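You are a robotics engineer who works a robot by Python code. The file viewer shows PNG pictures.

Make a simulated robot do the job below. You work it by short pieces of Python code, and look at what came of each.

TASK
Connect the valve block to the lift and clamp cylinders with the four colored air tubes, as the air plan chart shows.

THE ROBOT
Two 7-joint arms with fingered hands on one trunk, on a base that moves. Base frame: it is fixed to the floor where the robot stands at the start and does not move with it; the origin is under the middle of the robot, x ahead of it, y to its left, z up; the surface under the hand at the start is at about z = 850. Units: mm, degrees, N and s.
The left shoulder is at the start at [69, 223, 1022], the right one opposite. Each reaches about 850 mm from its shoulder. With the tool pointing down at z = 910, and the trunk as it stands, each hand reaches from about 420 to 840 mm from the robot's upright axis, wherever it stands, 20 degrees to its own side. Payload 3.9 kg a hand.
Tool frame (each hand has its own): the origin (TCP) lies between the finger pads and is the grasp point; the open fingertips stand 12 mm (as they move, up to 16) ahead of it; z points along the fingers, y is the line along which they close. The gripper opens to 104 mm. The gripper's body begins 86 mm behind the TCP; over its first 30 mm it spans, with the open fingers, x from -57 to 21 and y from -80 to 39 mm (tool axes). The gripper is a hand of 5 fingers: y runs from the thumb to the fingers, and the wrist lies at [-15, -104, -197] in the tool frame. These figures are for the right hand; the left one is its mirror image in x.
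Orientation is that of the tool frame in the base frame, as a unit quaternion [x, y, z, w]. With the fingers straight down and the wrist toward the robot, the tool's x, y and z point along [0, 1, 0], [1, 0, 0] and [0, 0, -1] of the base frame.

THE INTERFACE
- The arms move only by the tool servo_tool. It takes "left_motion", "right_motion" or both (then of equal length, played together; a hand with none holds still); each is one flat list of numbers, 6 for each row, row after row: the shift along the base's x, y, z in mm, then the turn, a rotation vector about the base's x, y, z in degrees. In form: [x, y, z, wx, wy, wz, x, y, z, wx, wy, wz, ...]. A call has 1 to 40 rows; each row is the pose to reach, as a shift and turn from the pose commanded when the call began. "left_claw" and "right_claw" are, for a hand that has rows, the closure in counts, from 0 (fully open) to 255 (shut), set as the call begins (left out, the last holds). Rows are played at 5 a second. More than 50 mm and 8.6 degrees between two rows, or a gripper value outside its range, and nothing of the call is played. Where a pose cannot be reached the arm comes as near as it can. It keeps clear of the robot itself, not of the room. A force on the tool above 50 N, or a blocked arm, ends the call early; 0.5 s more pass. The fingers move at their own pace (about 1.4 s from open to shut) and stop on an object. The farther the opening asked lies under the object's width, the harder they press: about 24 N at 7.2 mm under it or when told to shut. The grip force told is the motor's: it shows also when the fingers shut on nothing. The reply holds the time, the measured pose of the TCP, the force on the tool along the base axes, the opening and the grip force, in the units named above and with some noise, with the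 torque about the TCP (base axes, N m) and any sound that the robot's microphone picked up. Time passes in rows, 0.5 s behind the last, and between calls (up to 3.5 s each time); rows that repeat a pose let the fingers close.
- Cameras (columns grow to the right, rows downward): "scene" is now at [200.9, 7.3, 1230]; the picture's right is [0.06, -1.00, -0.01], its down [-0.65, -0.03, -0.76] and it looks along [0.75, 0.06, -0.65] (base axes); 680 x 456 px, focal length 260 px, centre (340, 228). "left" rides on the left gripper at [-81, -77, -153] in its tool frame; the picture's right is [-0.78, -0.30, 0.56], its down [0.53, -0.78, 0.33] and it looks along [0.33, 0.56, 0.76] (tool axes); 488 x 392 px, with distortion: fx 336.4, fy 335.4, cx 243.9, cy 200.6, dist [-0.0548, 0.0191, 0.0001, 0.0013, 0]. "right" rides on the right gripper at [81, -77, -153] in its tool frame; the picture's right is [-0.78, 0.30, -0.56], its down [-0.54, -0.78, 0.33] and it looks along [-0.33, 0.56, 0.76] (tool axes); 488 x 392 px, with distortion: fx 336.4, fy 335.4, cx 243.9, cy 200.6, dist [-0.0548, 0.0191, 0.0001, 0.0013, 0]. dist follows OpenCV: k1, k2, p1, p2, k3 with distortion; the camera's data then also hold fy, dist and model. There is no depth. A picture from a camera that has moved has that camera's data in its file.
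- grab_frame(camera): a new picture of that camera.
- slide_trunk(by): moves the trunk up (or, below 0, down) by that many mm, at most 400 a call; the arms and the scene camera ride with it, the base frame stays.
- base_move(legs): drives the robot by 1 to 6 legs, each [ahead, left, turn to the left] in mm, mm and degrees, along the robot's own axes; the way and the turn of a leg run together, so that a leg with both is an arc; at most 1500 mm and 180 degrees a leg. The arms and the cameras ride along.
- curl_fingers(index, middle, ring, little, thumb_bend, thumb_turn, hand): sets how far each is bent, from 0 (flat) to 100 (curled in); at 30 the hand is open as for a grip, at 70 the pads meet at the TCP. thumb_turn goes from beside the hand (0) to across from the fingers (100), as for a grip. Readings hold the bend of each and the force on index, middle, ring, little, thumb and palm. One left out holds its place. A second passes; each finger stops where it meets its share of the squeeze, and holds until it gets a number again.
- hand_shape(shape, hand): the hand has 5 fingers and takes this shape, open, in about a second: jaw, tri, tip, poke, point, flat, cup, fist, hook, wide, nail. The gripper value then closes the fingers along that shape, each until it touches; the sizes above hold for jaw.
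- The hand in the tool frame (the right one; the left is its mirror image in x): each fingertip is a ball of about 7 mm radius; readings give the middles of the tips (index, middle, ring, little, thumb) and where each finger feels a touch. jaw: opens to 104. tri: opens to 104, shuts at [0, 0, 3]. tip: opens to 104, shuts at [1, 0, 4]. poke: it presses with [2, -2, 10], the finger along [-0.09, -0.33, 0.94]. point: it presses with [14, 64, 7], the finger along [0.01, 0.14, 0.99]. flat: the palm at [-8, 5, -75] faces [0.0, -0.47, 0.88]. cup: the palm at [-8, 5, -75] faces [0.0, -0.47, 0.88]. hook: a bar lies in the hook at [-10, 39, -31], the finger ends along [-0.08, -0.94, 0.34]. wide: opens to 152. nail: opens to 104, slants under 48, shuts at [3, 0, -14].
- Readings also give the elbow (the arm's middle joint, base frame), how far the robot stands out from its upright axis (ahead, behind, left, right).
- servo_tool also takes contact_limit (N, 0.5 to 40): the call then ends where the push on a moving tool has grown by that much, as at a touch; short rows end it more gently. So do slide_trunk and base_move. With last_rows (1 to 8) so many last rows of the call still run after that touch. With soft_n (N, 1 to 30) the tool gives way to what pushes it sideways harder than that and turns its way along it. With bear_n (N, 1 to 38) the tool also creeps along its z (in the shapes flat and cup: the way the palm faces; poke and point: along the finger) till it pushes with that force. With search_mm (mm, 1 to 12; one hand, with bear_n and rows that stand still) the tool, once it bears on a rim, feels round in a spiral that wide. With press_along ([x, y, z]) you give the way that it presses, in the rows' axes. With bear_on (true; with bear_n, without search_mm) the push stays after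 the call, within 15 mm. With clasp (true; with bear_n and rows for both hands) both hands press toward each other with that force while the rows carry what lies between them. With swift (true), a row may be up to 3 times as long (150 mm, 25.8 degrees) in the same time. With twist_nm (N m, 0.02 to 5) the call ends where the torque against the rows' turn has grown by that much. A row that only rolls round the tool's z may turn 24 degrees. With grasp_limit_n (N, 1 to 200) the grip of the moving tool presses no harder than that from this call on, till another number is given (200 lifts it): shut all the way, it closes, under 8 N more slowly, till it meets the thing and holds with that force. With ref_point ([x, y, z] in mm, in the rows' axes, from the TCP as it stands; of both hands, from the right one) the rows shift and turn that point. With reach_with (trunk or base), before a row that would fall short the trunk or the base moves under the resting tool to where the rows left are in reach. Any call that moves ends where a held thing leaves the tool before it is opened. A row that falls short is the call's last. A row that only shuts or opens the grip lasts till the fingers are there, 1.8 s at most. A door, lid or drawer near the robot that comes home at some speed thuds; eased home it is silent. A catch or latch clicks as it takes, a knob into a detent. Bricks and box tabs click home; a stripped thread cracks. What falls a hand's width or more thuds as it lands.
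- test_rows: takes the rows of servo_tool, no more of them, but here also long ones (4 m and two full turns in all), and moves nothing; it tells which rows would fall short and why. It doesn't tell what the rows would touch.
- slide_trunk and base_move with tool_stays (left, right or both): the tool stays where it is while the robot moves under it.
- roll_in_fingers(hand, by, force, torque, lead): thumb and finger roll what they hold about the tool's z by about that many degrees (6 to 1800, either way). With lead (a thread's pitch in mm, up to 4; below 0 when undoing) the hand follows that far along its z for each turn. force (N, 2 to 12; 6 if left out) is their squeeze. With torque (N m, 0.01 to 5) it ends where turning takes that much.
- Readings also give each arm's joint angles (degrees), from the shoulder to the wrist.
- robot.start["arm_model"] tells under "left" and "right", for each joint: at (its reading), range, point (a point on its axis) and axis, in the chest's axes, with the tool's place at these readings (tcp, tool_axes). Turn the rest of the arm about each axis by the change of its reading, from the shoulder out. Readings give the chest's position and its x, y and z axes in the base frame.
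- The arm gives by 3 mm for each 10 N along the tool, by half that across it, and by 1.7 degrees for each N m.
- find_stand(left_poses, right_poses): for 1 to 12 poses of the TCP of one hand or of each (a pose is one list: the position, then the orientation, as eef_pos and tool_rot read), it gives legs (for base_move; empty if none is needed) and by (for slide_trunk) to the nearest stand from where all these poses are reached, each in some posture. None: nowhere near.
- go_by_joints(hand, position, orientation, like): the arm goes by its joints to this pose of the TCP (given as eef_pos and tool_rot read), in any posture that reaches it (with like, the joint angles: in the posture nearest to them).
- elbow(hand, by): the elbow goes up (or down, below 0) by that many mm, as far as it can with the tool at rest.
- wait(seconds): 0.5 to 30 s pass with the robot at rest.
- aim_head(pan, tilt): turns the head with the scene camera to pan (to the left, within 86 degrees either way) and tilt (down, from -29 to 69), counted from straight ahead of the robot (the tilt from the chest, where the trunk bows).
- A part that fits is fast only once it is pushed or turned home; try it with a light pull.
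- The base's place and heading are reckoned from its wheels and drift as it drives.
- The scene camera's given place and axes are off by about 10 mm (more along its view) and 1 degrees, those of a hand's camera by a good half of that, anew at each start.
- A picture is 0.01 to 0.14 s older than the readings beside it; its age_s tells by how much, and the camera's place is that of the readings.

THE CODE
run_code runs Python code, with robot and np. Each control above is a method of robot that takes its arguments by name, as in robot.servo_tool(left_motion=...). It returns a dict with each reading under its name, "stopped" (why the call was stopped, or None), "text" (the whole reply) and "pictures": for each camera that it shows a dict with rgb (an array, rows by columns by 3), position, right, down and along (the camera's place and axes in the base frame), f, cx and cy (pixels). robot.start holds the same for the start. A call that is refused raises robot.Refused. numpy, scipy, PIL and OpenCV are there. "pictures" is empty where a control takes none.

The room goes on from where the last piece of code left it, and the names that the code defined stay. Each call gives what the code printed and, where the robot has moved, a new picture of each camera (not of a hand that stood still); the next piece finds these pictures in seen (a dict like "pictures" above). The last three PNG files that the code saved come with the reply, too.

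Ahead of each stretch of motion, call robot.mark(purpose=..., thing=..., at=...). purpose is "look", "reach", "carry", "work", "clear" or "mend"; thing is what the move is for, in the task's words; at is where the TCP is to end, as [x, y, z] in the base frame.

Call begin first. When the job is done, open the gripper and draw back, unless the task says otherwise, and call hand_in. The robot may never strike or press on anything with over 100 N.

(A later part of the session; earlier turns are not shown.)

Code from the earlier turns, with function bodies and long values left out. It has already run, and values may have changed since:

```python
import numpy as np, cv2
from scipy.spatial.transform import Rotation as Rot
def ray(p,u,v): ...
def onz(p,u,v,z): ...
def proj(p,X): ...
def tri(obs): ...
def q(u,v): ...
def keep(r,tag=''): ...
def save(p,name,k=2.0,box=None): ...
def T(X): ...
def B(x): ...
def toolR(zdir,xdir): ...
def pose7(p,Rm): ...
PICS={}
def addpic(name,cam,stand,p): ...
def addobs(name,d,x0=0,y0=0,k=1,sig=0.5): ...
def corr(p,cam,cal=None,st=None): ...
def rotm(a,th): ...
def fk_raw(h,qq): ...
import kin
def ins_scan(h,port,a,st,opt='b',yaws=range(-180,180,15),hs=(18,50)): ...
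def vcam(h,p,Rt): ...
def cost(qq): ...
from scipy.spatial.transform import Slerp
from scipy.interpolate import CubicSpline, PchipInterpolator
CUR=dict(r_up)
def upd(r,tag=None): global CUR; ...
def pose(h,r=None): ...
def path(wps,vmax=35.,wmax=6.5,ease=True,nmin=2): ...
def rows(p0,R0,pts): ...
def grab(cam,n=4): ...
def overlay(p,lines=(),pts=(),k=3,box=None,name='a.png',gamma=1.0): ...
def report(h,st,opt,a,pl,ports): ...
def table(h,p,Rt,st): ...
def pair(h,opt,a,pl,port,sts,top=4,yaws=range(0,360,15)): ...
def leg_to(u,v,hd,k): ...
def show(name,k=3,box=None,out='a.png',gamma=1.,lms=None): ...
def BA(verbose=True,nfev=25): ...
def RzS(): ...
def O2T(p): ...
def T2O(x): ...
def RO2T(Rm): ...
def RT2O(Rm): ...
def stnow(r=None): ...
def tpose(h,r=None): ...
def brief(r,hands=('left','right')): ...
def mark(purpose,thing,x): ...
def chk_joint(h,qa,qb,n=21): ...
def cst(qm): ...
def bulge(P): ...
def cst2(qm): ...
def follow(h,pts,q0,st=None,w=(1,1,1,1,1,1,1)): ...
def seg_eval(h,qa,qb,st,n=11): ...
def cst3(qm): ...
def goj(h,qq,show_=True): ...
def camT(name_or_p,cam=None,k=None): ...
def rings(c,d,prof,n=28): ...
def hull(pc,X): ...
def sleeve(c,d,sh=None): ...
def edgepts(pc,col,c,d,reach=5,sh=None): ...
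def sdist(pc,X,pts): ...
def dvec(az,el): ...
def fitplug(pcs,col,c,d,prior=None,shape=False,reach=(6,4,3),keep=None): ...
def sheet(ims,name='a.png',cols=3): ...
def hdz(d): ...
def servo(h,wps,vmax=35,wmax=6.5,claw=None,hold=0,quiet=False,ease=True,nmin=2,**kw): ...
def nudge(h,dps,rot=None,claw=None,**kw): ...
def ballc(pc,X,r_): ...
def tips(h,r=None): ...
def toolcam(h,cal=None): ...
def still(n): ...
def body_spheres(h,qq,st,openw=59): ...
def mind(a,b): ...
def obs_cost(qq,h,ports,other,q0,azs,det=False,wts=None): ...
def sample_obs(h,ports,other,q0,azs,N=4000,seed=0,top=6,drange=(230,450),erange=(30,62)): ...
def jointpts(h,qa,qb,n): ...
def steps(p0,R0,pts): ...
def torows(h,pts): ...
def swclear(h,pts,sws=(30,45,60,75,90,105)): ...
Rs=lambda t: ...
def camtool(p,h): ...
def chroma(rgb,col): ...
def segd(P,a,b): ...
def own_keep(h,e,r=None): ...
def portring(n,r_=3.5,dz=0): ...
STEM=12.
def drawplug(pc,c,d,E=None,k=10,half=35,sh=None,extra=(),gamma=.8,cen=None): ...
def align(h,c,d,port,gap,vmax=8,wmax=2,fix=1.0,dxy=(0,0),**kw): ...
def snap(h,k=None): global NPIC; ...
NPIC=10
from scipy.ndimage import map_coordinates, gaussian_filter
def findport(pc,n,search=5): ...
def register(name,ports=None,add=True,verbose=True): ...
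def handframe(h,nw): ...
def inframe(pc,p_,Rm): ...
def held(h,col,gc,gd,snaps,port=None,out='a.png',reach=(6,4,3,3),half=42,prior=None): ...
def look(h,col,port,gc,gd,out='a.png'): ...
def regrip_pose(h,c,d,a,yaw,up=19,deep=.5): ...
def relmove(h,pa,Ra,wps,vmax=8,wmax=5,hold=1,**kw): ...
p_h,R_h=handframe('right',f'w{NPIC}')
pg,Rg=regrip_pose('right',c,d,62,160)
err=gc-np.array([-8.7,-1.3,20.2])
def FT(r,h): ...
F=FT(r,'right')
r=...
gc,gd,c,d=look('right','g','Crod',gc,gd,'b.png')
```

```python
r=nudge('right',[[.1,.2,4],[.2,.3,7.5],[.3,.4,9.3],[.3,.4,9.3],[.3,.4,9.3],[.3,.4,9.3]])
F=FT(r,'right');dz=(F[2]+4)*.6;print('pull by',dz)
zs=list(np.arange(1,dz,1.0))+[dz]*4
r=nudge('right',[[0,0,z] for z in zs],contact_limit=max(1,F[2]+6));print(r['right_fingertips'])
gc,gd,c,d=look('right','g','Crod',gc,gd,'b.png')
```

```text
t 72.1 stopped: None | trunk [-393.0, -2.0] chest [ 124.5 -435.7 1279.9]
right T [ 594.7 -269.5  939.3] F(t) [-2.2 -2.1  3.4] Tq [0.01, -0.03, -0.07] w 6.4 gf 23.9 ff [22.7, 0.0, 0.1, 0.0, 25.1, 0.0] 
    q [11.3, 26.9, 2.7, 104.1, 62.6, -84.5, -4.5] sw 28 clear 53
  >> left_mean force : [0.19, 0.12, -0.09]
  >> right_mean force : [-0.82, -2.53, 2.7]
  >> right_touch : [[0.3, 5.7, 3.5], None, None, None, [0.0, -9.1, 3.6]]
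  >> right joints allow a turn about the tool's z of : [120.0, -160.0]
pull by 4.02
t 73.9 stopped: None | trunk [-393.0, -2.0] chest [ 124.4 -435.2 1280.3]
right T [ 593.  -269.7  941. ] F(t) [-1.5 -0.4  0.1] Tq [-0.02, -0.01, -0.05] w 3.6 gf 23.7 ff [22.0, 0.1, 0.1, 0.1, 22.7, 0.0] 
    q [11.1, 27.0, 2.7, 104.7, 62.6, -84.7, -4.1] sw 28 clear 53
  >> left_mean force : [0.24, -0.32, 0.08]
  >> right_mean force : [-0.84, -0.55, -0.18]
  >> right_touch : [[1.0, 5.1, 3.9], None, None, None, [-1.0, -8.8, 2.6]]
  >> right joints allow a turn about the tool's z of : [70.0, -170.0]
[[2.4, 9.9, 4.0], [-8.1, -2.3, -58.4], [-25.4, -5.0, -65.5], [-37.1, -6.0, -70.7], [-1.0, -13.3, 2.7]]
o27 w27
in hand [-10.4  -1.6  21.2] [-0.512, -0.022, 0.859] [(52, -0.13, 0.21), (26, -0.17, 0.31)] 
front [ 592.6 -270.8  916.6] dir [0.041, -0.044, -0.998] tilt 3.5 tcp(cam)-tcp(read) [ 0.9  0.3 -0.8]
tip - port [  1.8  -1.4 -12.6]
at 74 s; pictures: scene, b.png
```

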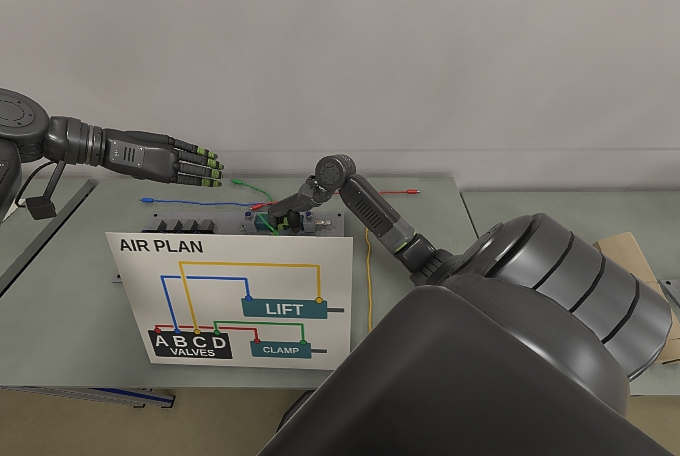

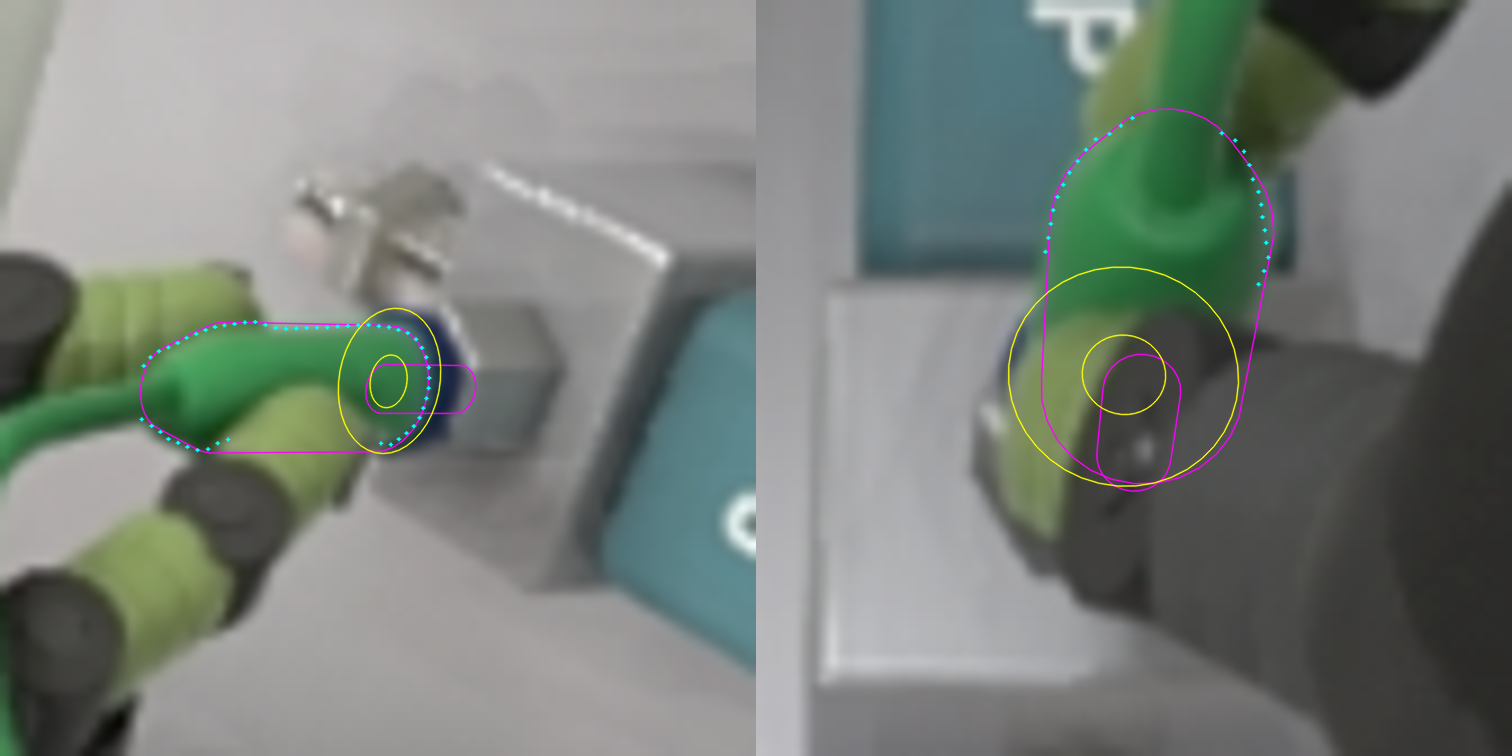

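```python
r=nudge('right',[[0,0,z] for z in (1,2,3,3.8,3.8,3.8,3.8)],contact_limit=5);print(r['right_fingertips'])
gc,gd,c,d=look('right','g','Crod',gc,gd,'b.png')
```

```text
t 75.5 stopped: None | trunk [-393.0, -2.0] chest [ 124.9 -435.1 1280.2]
right T [ 592.2 -269.5  944.4] F(t) [-1.7 -1.  -3.1] Tq [-0.06, -0.02, -0.02] w 2.7 gf 24.0 ff [21.5, 0.0, 0.1, 0.0, 23.2, 0.0] 
    q [11.2, 27.1, 2.8, 105.2, 62.7, -85.1, -3.6] sw 28 clear 53
  >> left_mean force : [0.19, 0.02, 0.0]
  >> right_mean force : [-0.86, -1.54, -4.07]
  >> right_touch : [[1.5, 4.9, 4.2], None, None, None, [-2.8, -8.3, 3.3]]
  >> right joints allow a turn about the tool's z of : [70.0, -170.0]
[[1.5, 8.6, 4.1], [-8.1, -2.3, -58.4], [-25.4, -5.0, -65.5], [-37.1, -6.0, -70.7], [-4.0, -11.5, 2.8]]
o28 w28
in hand [-11.9  -1.   23. ] [-0.494, -0.012, 0.869] [(52, -0.1, 0.22), (23, -0.19, 0.25)] 
front [ 592.7 -271.3  917.7] dir [0.023, -0.029, -0.999] tilt 2.1 tcp(cam)-tcp(read) [ 1.1 -0.8 -0.8]
tip - port [  1.6  -1.7 -11.6]
at 76 s; pictures: scene, b.png
```

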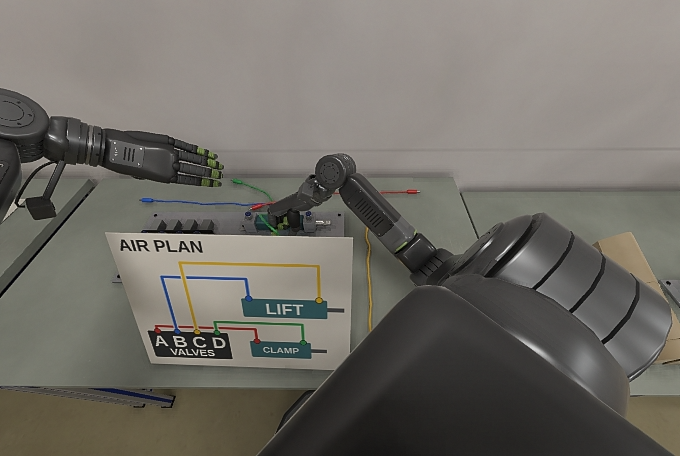

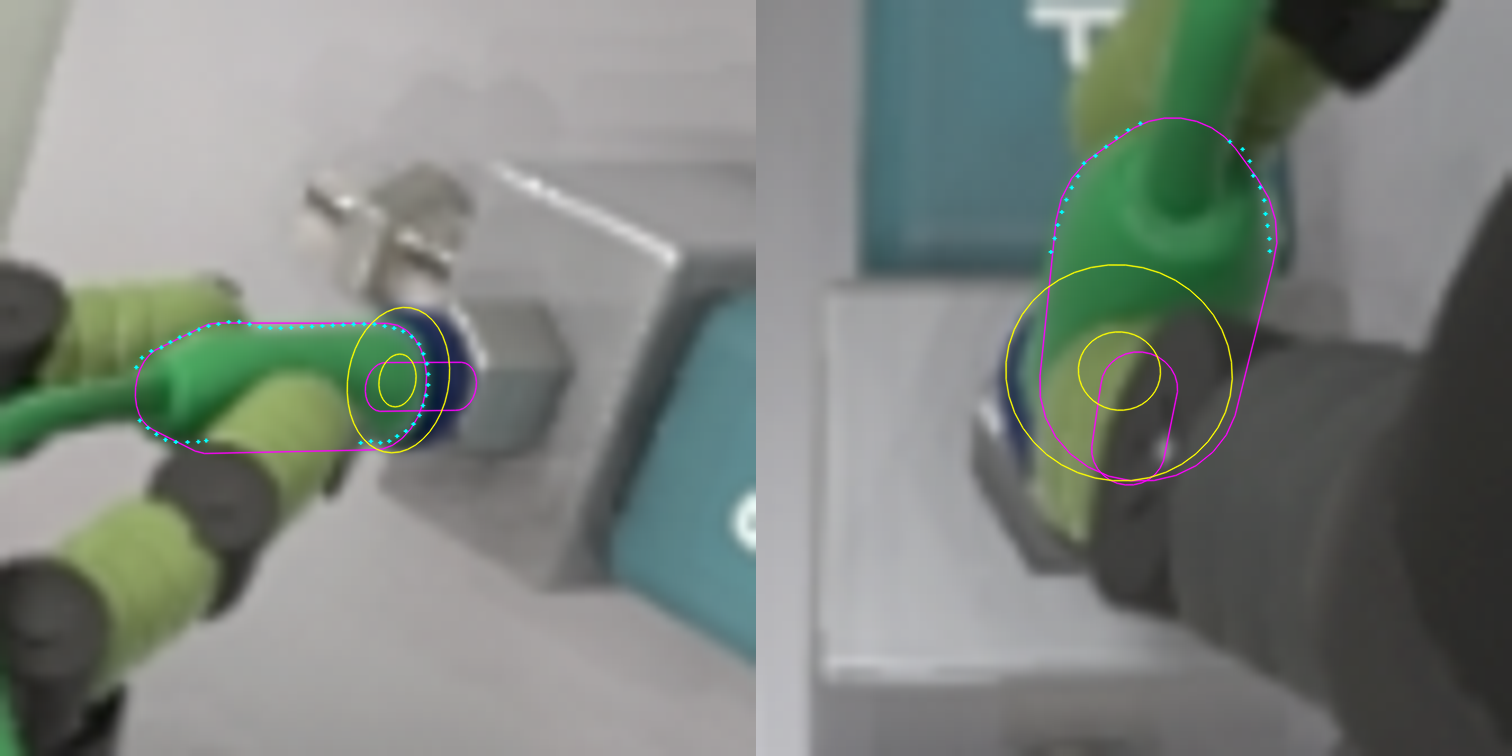

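```python
for i in range(3):
    r=nudge('right',[[-.2,-.3,z] for z in (.8,1.6,1.6,1.6)]);print(r['right_fingertips'][0],r['right_fingertips'][4])
    gc,gd,c,d=look('right','g','Crod',gc,gd,'b.png')
    if 'heard' in r or FT(r,'right')[2]<-7.5 or r['stopped']: break
```

```text
t 76.4 stopped: None | trunk [-393.0, -2.0] chest [ 125.1 -435.  1280.2]
right T [ 592.2 -269.7  945.8] F(t) [-2.1 -2.1 -4.2] Tq [-0.05, -0.02, -0.01] w 2.7 gf 24.2 ff [21.4, 0.1, 0.0, 0.0, 23.1, 0.1] 
    q [11.2, 27.2, 2.8, 105.4, 62.7, -85.2, -3.4] sw 29 clear 53
  >> left_mean force : [0.41, -0.08, -0.22]
  >> right_mean force : [-0.94, -1.89, -4.09]
  >> right_touch : [[1.4, 5.5, 4.4], None, None, None, [-3.5, -7.9, 3.3]]
  >> right joints allow a turn about the tool's z of : [120.0, -170.0]
[1.5, 8.6, 4.1] [-4.3, -12.1, 3.0]
o29 w29
in hand [-11.8  -1.1  22.7] [-0.487, -0.003, 0.874] [(53, -0.08, 0.23), (25, -0.24, 0.39)] 
front [ 592.6 -271.3  918.6] dir [0.016, -0.015, -1.0] tilt 1.3 tcp(cam)-tcp(read) [ 1.  -0.4 -1.7]
tip - port [  1.5  -1.6 -10.7]
t 77.3 stopped: None | trunk [-393.0, -2.0] chest [ 124.4 -435.6 1280.3]
right T [ 591.3 -271.   950.1] F(t) [-0.9 -2.3 -4.3] Tq [-0.07, -0.01, 0.0] w 2.7 gf 24.1 ff [22.5, 0.0, 0.1, 0.0, 24.5, 0.1] 
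    q [11.5, 27.3, 2.9, 105.8, 62.9, -85.5, -3.0] sw 28 clear 53
  >> left_mean force : [-0.02, 0.38, 0.0]
  >> right_mean force : [-0.1, -2.34, -3.65]
  >> right_touch : [[1.0, 5.2, 4.4], None, None, None, [-3.9, -7.9, 2.4]]
  >> right joints allow a turn about the tool's z of : [130.0, -170.0]
[1.5, 8.6, 4.1] [-6.0, -13.1, 3.1]
o30 w30
in hand [-11.1  -0.8  21.9] [-0.467, 0.012, 0.884] [(52, -0.2, 0.24), (30, -0.23, 0.4)] 
front [ 592.4 -270.4  924.1] dir [0.004, 0.008, -1.0] tilt 0.5 tcp(cam)-tcp(read) [ 1.7  1.3 -1.5]
tip - port [ 1.1 -0.4 -5.2]
t 78.2 stopped: None | trunk [-393.0, -2.0] chest [ 124.2 -435.4 1280.3]
right T [ 593.1 -270.2  950.4] F(t) [-0.5 -0.9 -0.1] Tq [-0.08, 0.01, -0.01] w 2.7 gf 24.1 ff [23.0, 0.0, 0.0, 0.0, 24.6, 0.0] 
    q [11.7, 27.4, 2.9, 105.8, 63.1, -85.8, -2.8] sw 28 clear 54
  >> left_mean force : [-0.43, -0.07, 0.08]
  >> right_mean force : [0.2, -1.73, -2.32]
  >> right_touch : [[0.4, 5.9, 4.9], None, None, None, [-4.3, -7.4, 3.2]]
  >> right joints allow a turn about the tool's z of : [130.0, -170.0]
  >> heard : pop
[1.5, 8.6, 4.1] [-4.8, -12.1, 2.7]
o31 w31
in hand [-11.4  -1.6  21.2] [-0.485, -0.008, 0.874] [(52, -0.12, 0.2), (26, -0.14, 0.39)] 
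front [ 593.1 -271.6  925.7] dir [0.015, -0.018, -1.0] tilt 1.3 tcp(cam)-tcp(read) [ 0.5  0.3 -0.7]
tip - port [ 2.  -1.9 -3.6]
at 78 s; pictures: scene, right, b.png
```

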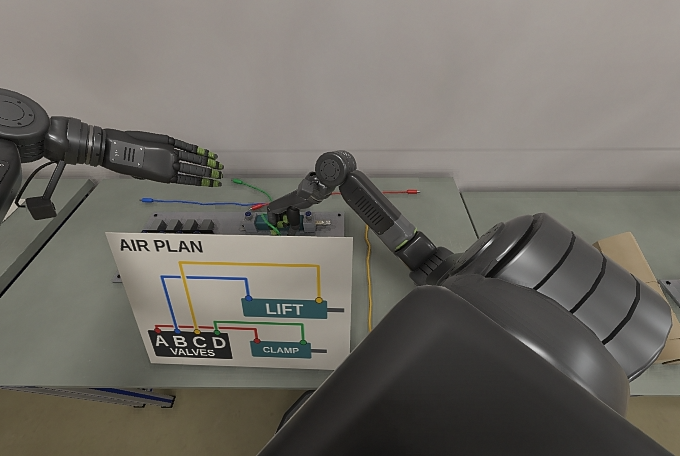

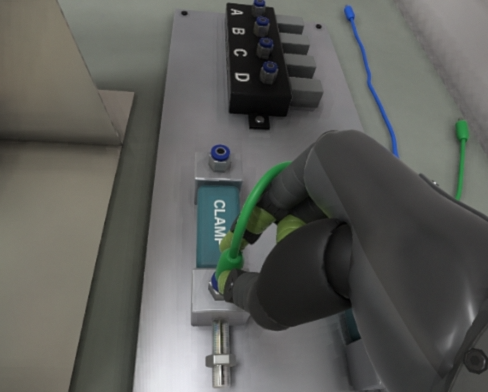

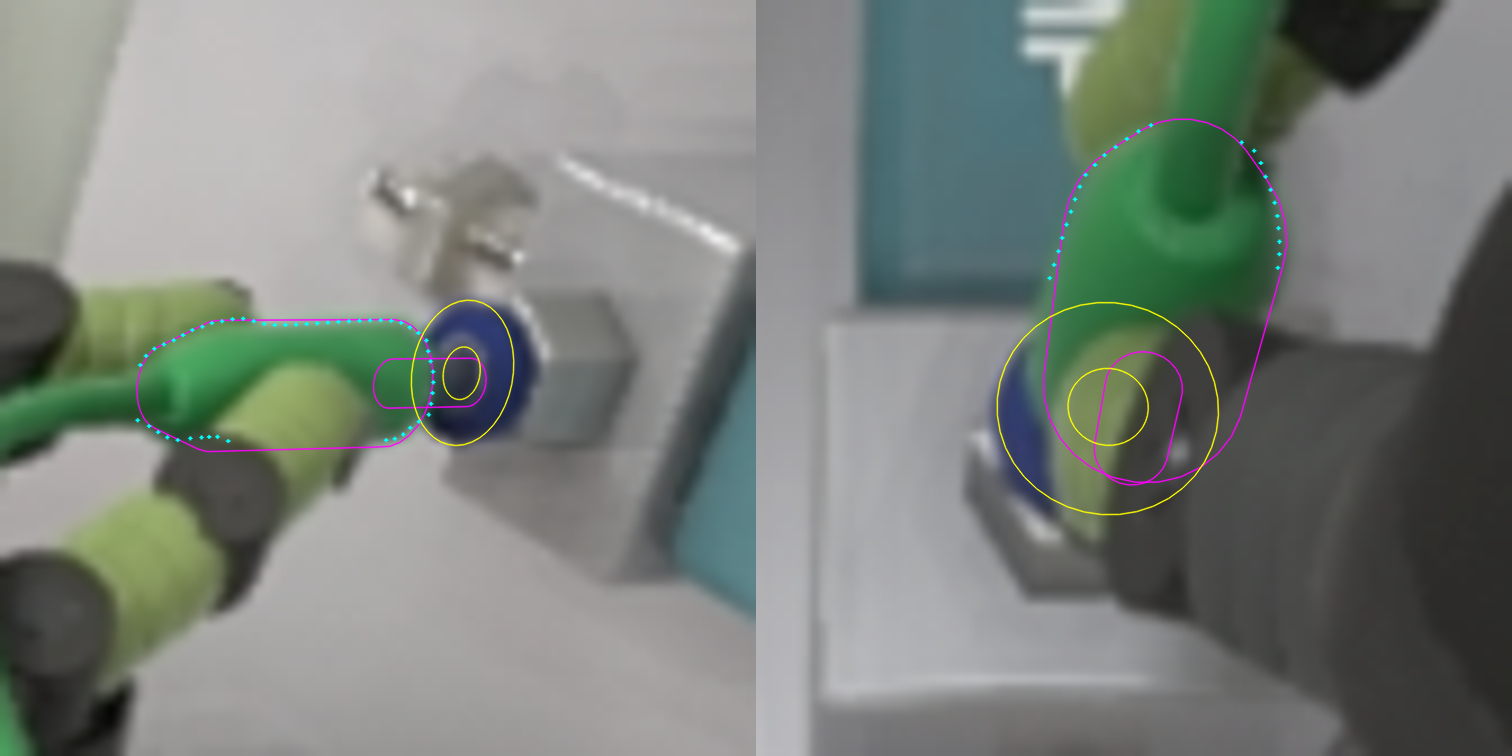

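```python
mark('mend','green air tube',tpose('right')[0]+[0,0,8])
r=nudge('right',[[-.3,-.3,4],[-.5,-.5,8],[-.5,-.5,8]]);print(r['right_fingertips'])
gc,gd,c,d=look('right','g','Crod',gc,gd,'a.png')
```

```text
t 79.0 stopped: None | trunk [-393.0, -2.0] chest [ 124.3 -435.  1280.3]
right T [ 592.3 -271.5  958.3] F(t) [-0.3  0.3  0. ] Tq [-0.05, 0.01, -0.01] w 2.4 gf 24.1 ff [23.9, 0.1, 0.0, 0.1, 23.9, 0.1] 
    q [12.2, 27.7, 3.0, 106.7, 63.3, -86.6, -1.7] sw 28 clear 54
  >> right_touch : [[0.4, 4.7, 4.5], None, None, None, [-5.7, -6.7, 1.9]]
  >> right joints allow a turn about the tool's z of : [130.0, -170.0]
[[1.4, 6.2, 3.5], [-8.1, -2.3, -58.4], [-25.4, -5.0, -65.5], [-37.1, -6.0, -70.7], [-9.0, -11.0, 2.0]]
o32 w32
in hand [-8.1  5.1 21.3] [-0.325, 0.175, 0.929] [(44, -0.16, 0.35), (10, -0.04, 0.19)] 
front [ 591.8 -264.9  935.9] dir [-0.083, 0.209, -0.974] tilt 13.0 tcp(cam)-tcp(read) [0.5 1.  0.2]
tip - port [-0.6  7.5  6.9]
at 80 s; pictures: scene, right, a.png
```

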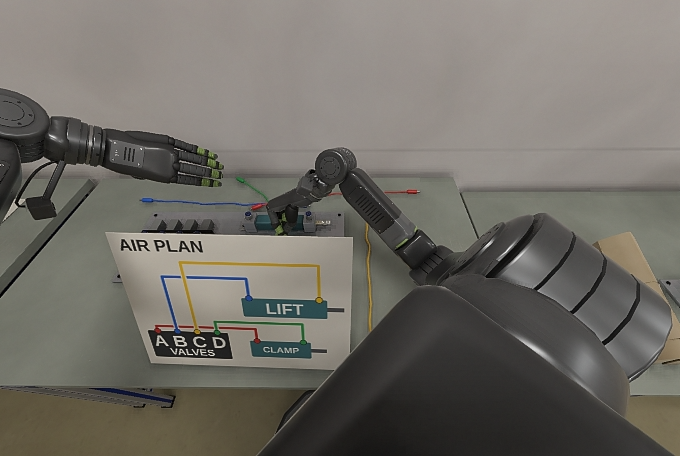

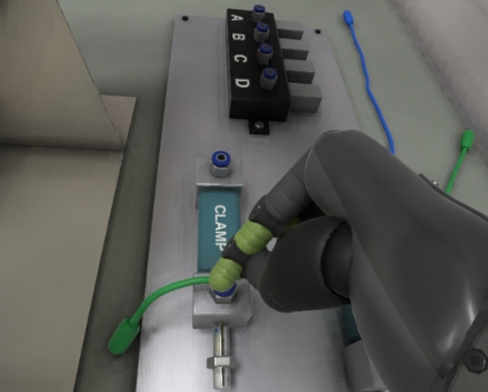

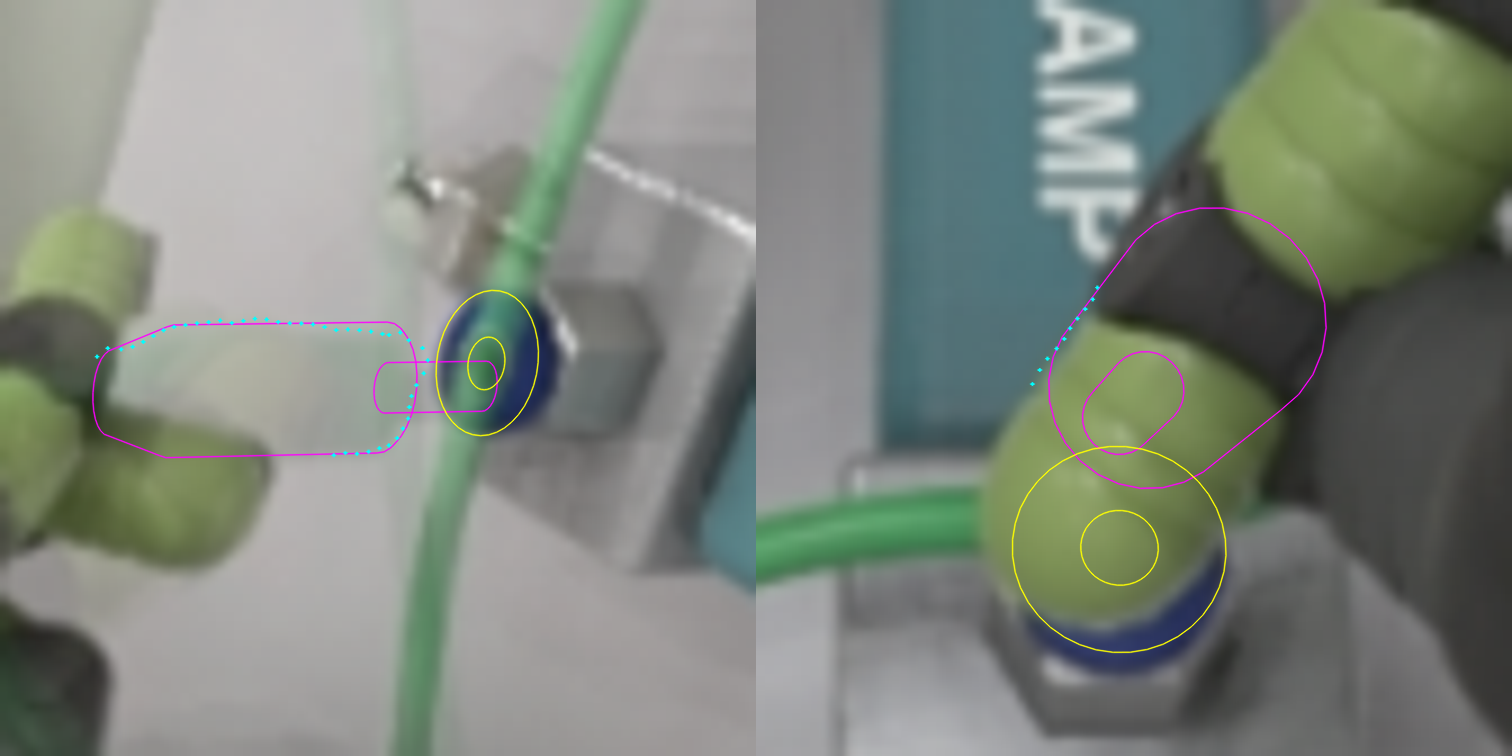

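```python
no,nw=snap('right');register(no,add=False);register(nw,add=False);print(no,nw)
overlay(PICS[nw][2],k=3.2,name='a.png',gamma=.7);overlay(PICS[no][2],k=5,box=(220,0,488,300),name='b.png',gamma=.8)
pw=camT(nw)
for n,u,v in [('sleeve front',115,350),('rear',133,322),('foot corner',135,97),('foot edge',103,392),('plate edge',137,392),('gusset',123,150),('gusset',100,120)]: print(n,onz(pw,u,v,856),onz(pw,u,v,850))
```

```text
o33 {'Lrear': [-0.6, 1.2], 'Crear': [-0.7, 2.0]} -> [-0.0, 0.1, 0.0, -0.3]
w33 {'C': [1.1, -0.7], 'D': [1.3, -0.9], 'Crear': [1.4, -0.7]} -> [0.1, -0.1, -0.1, 0.2, -0.1, -0.0]
o33 w33
sleeve front [ 513.8 -302.3  856. ] [ 512.5 -301.3  850. ]
rear [ 524.4 -281.6  856. ] [ 523.4 -280.2  850. ]
foot corner [491.2 -20.4 856. ] [489.4 -13.4 850. ]
foot edge [ 509.6 -330.3  856. ] [ 508.3 -330.   850. ]
plate edge [ 533.3 -330.7  856. ] [ 532.4 -330.4  850. ]
gusset [ 490.5 -104.9  856. ] [488.7 -99.7 850. ]
gusset [458.6 -62.4 856. ] [456.1 -56.3 850. ]
at 80 s; pictures: a.png, b.png
```

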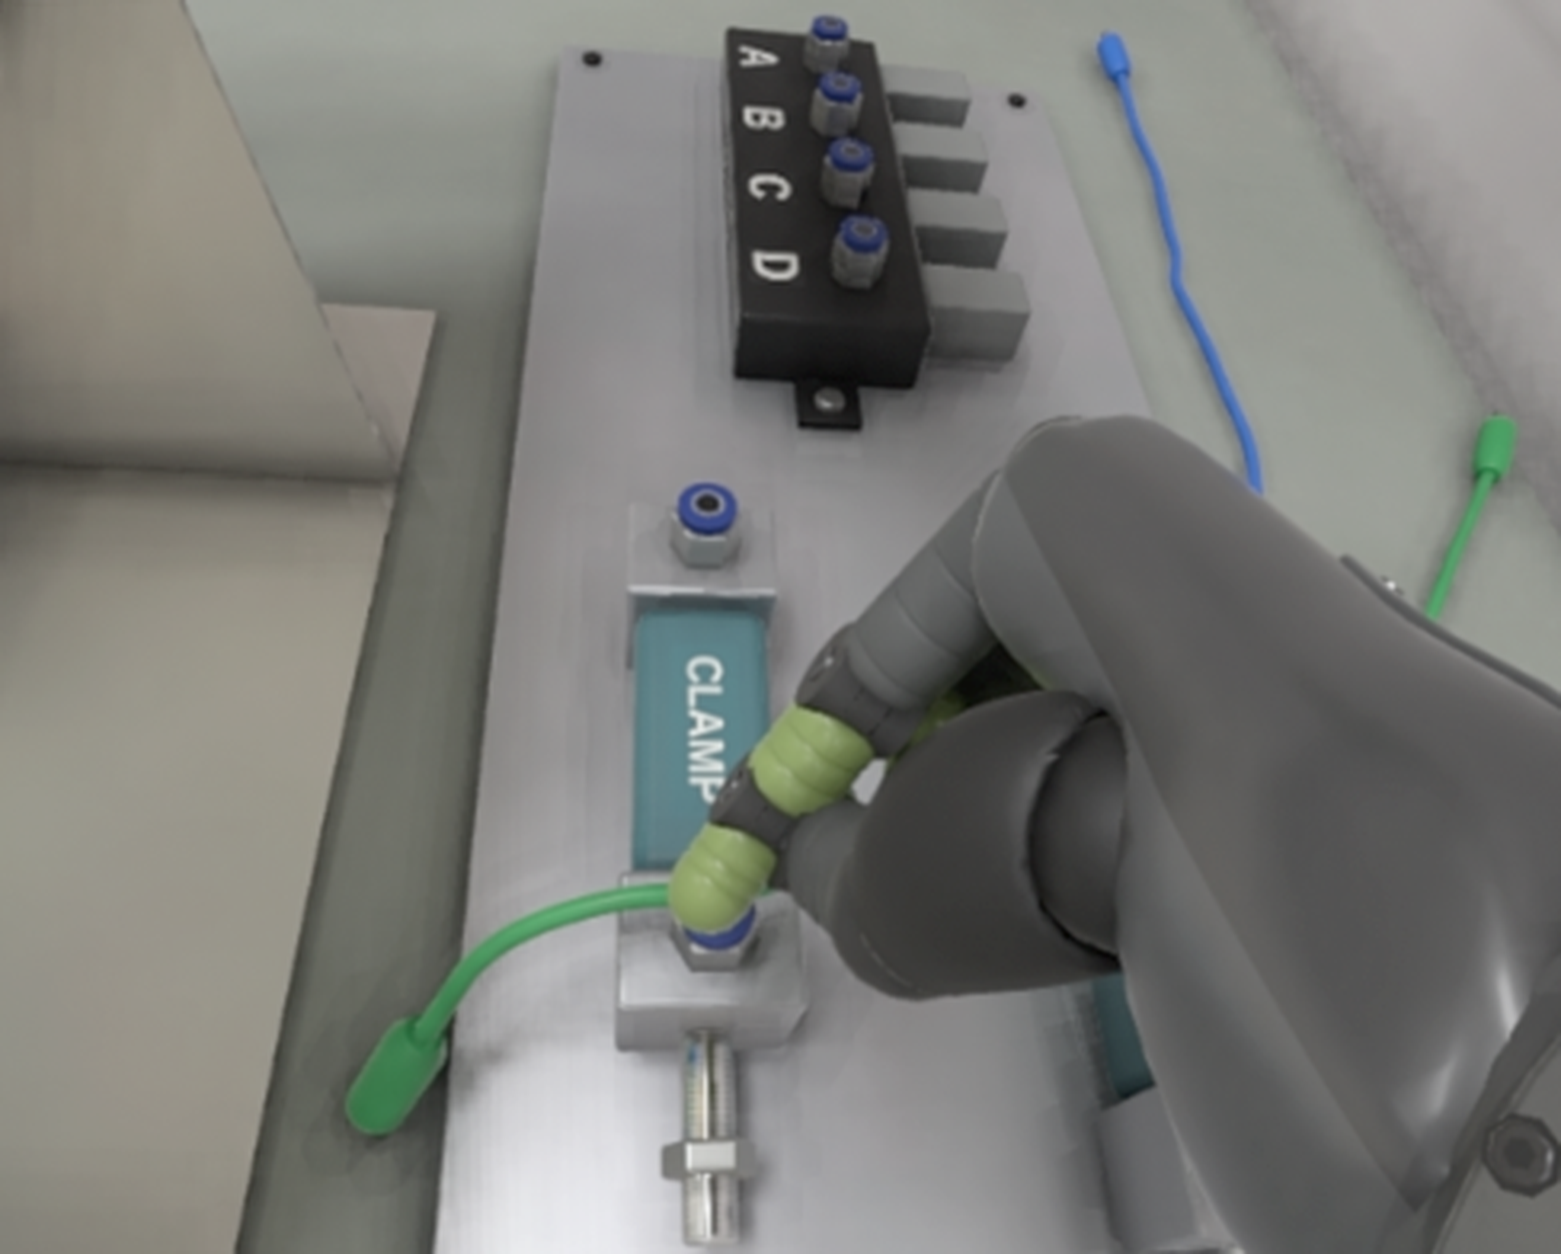

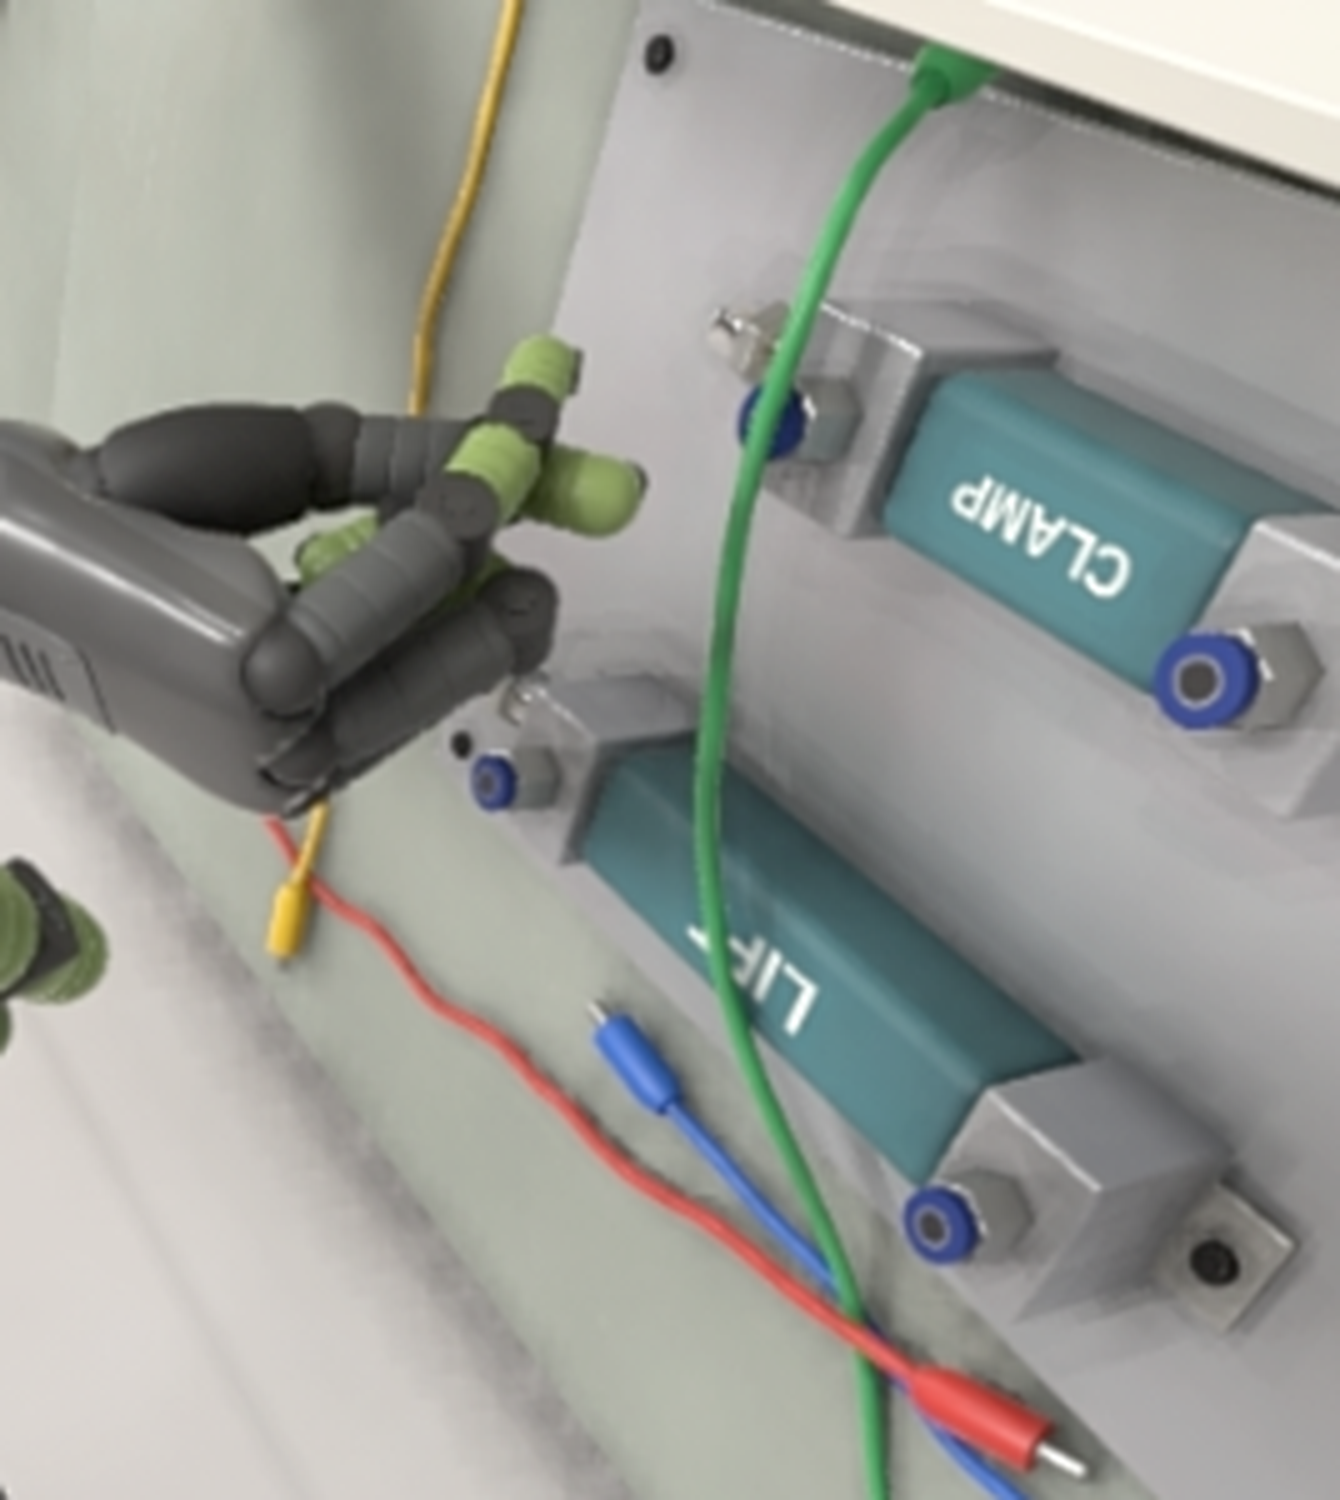

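```python
for n,u,v in [('foot',135.6,97.2),('foot',123.1,152.8),('foot',93.4,296.5),('foot',74,390),('plate',136,390),('plate',156,200)]: print(n,onz(pw,u,v,852))
po=camT(no);rear,e=tri([(pw,428/3.2-.3,1035/3.2-.3),(po,220+932/5-.4,88/5-.4)]);print('rear',rear,e)
o_,d_=ray(pw,375/3.2,1105/3.2);ts=np.linspace(200,300,401);P=o_+ts[:,None]*d_;e_=abs(np.linalg.norm(P-rear,axis=1)-33);j=[i for i in range(1,400) if e_[i]<e_[i-1] and e_[i]<=e_[i+1]];print(P[j])
cf=P[j[-1]];df=(cf-rear)/np.linalg.norm(cf-rear)
cf,df,sh,E,info=fitplug([pw,po],'g',cf,df,keep=lambda i,e: np.ones(len(e),bool) if i==0 else e[:,1]>10+(e[:,0]-404)*.33+2);print(cf,df.round(3).tolist(),info,'tip',cf+STEM*df,'mid',cf-15*df)
sheet([drawplug(pc,cf,df,e,k=9,half=42) for pc,e in zip([pw,po],E)])
# tube points
for n,(a,b) in {'over port':((690,895),(770,420))}.items(): print(n,tri([(pw,a[0]/3.2,a[1]/3.2),(po,220+b[0]/5,b[1]/5)]))
```

```text
foot [490.8 -16.  852. ]
foot [ 490.  -105.4  852. ]
foot [ 489.4 -260.3  852. ]
foot [ 488.3 -328.5  852. ]
plate [ 531.8 -329.2  852. ]
plate [ 530.6 -163.8  852. ]
rear [ 530.2 -289.2  885.7] [0.2, 0.2]
[[ 526.6 -308.5  912.2]
 [ 515.3 -299.3  858.2]]
[ 515.3 -299.6  859.6] [-0.431, -0.34, -0.836] [(66, 0.05, 0.15), (17, -0.01, 0.12)] tip [ 510.1 -303.7  849.6] mid [ 521.8 -294.5  872.1]
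over port (array([ 588. , -267.6,  917.9]), [2.4, 2.4])
at 80 s; pictures: a.png
```

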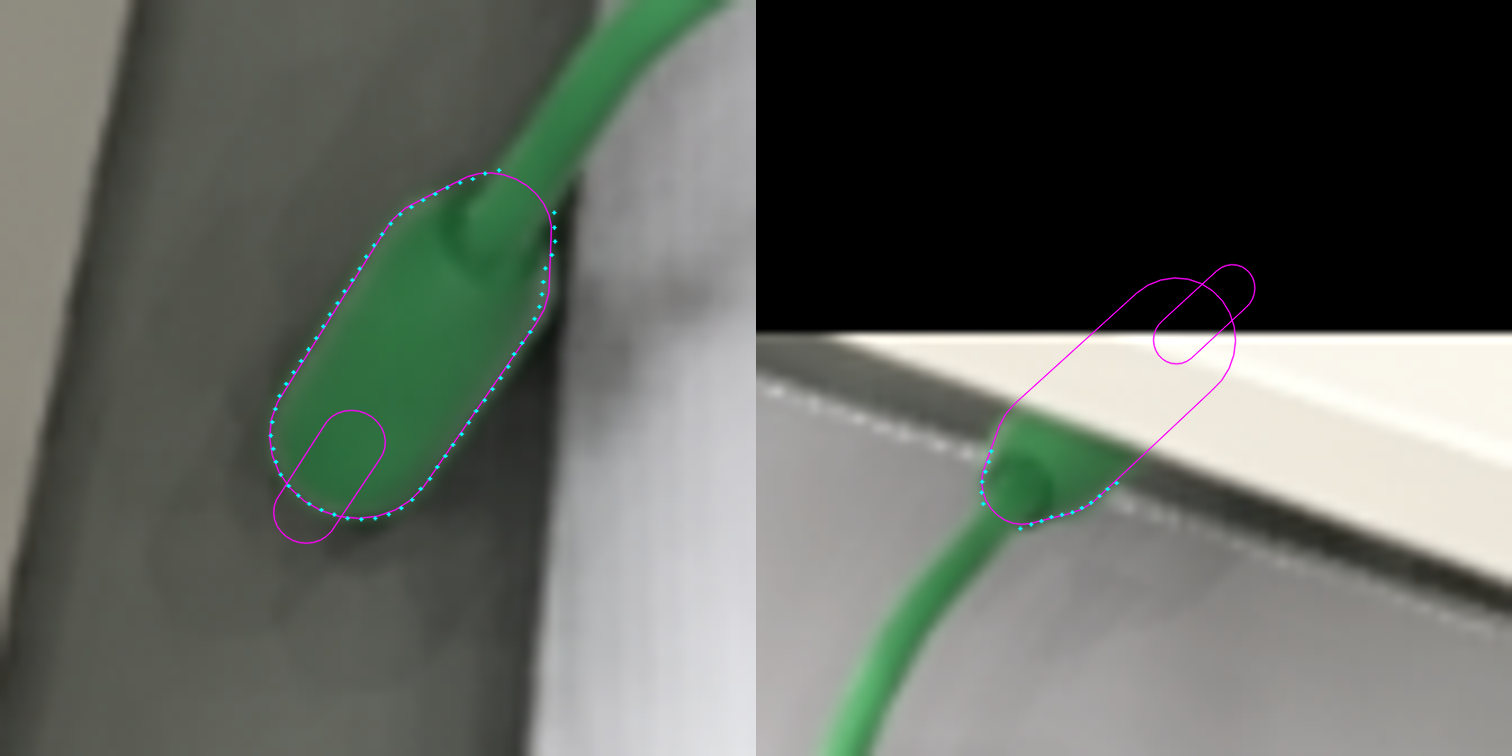

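```python
def centerline(pc,col,pts,w=5,step=2.):
    ch=np.clip(chroma(pc['rgb'],col),0,None);pts=np.array(pts,float);L_=np.r_[0,np.cumsum(np.linalg.norm(np.diff(pts,axis=0),axis=1))];f=PchipInterpolator(L_,pts);out=[]
    for s_ in np.arange(0,L_[-1],step):
        p=f(s_);t=f(s_,1);n=np.array([-t[1],t[0]])/np.linalg.norm(t);tt=np.arange(-w,w+.1,.25);v=map_coordinates(ch,[p[1]+tt*n[1],p[0]+tt*n[0]],order=1);v=np.clip(v-.5*v.max(),0,None)
        out.append(p+n*(v@tt)/(v.sum()+1e-9))
    return np.array(out)
cw=centerline(pw,'g',np.array([(430,1025),(460,980),(510,938),(580,908),(660,894)])/3.2-.35)
co=centerline(po,'g',np.array([(925,95),(880,150),(845,210),(805,310),(765,430),(735,540),(715,680),(706,800),(716,940)])/5+[219.6,-.4],w=4,step=.5)
TB=[]
for u_,v_ in cw[::3]:
    res_=[tri([(pw,u_,v_),(po,a,b)]) for a,b in co[::2]];X,e=min(res_,key=lambda x:x[1][0]);TB.append(X);print(X,e[0])
```

```text
[ 530.9 -287.6  889.1] 0.5
[ 533.2 -285.2  892.6] 0.1
[ 535.7 -282.9  896.9] 0.1
[ 538.2 -280.8  901.2] 0.0
[ 540.9 -278.8  904.9] 0.2
[ 544.3 -277.   908.4] 0.0
[ 547.4 -275.5  910.7] 0.2
[ 551.1 -274.1  912.7] 0.0
[ 554.5 -272.9  914.2] 0.2
[ 558.4 -271.9  915.5] 0.0
[ 562.  -270.9  916.4] 0.2
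[ 566.  -270.1  917.4] 0.1
[ 569.6 -269.6  918.2] 0.1
[ 573.8 -269.   918.8] 0.2
[ 577.6 -268.7  919.3] 0.0
at 80 s; pictures: none, as the robot has not moved
```

```python
p_h,R_h=handframe('right',nw)
Rg=kin.insR('right',kin.plugdir('right','b',62),195);X=np.array([554.5,-272.9,914.2]);pg=X-Rg@np.array([.7,-1.0,3.7])
pts=path([(p_h,R_h),(pg+[6,0,26],Slerp([0,1],Rot.from_matrix([R_h,Rg]))(.85).as_matrix()),(pg,Rg)],8,5);print(follow('right',pts,CUR['right_joint angles'])[::2])
mark('mend','green air tube',pg)
r=relmove('right',p_h,R_h,[(pg+[6,0,26],Slerp([0,1],Rot.from_matrix([R_h,Rg]))(.85).as_matrix()),(pg,Rg)],claw=180,contact_limit=4);print(r['right_fingertips'])
no,nw=snap('right');register(no,add=False);register(nw,add=False);p_h,R_h=handframe('right',nw);print('tube point in hand',R_h.T@(X-p_h))
tp=p_h+np.array(r['right_fingertips'])@R_h.T
sheet([drawplug(camT(n),cf,df,None,k=7,half=55,cen=X,extra=[(ballc(camT(n),tp[i],7),(255,255,0)) for i in (0,4)]+[(np.array(TB+TB[::-1]),(255,0,0)),(ballc(camT(n),X,3),(255,255,255))]) for n in (no,nw)])
```

```text
[[ 13.   27.7   2.4 105.2  64.3 -87.3  -3.8  28.4  53.9  49.1  57.3]
 [ 15.2  28.3  -0.  102.4  68.5 -89.9  -9.9  29.4  54.6  48.7  53.5]
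 [ 17.9  28.6  -3.1  98.7  72.2 -92.8 -16.9  30.4  55.3  50.7  47. ]
 [ 20.9  28.6  -6.5  94.3  75.1 -95.9 -24.1  31.4  52.6  55.9  39.3]
 [ 21.5  27.8  -8.   91.7  75.3 -96.9 -28.5  31.4  48.3  56.4  26.9]
 [ 21.6  27.2  -8.8  89.6  75.  -97.  -31.6  31.4  45.5  57.1  15.2]]
t 83.4 stopped: None | trunk [-393.0, -2.0] chest [ 124.4 -434.8 1280.5]
right T [ 555.  -272.2  918.6] F(t) [-0.3  0.1 -0.1] Tq [0.02, 0.0, 0.01] w 28.0 gf 0.0 ff [0.1, 0.0, 0.0, 0.0, 0.0, 0.0] 
    q [20.9, 27.4, -8.5, 90.6, 75.2, -97.0, -31.1] sw 32 clear 46
  >> right joints allow a turn about the tool's z of : [140.0, -130.0]
[[-0.3, 22.1, 3.8], [-8.9, -3.5, -46.9], [-24.9, -7.4, -56.1], [-35.9, -8.0, -61.5], [0.4, -22.8, 2.7]]
o34 {'Lrear': [-0.5, 1.1], 'Crear': [-0.8, 1.9]} -> [-0.1, 0.2, 0.1, -0.3]
w34 {'B': [-1.0, -0.9], 'C': [-1.5, -0.8], 'D': [-1.1, -0.6]} -> [-0.1, 0.1, 0.4, 0.1, -0.0, -0.2]
tube point in hand [-0.  -1.2  2.7]
at 83 s; pictures: scene, right, a.png
```

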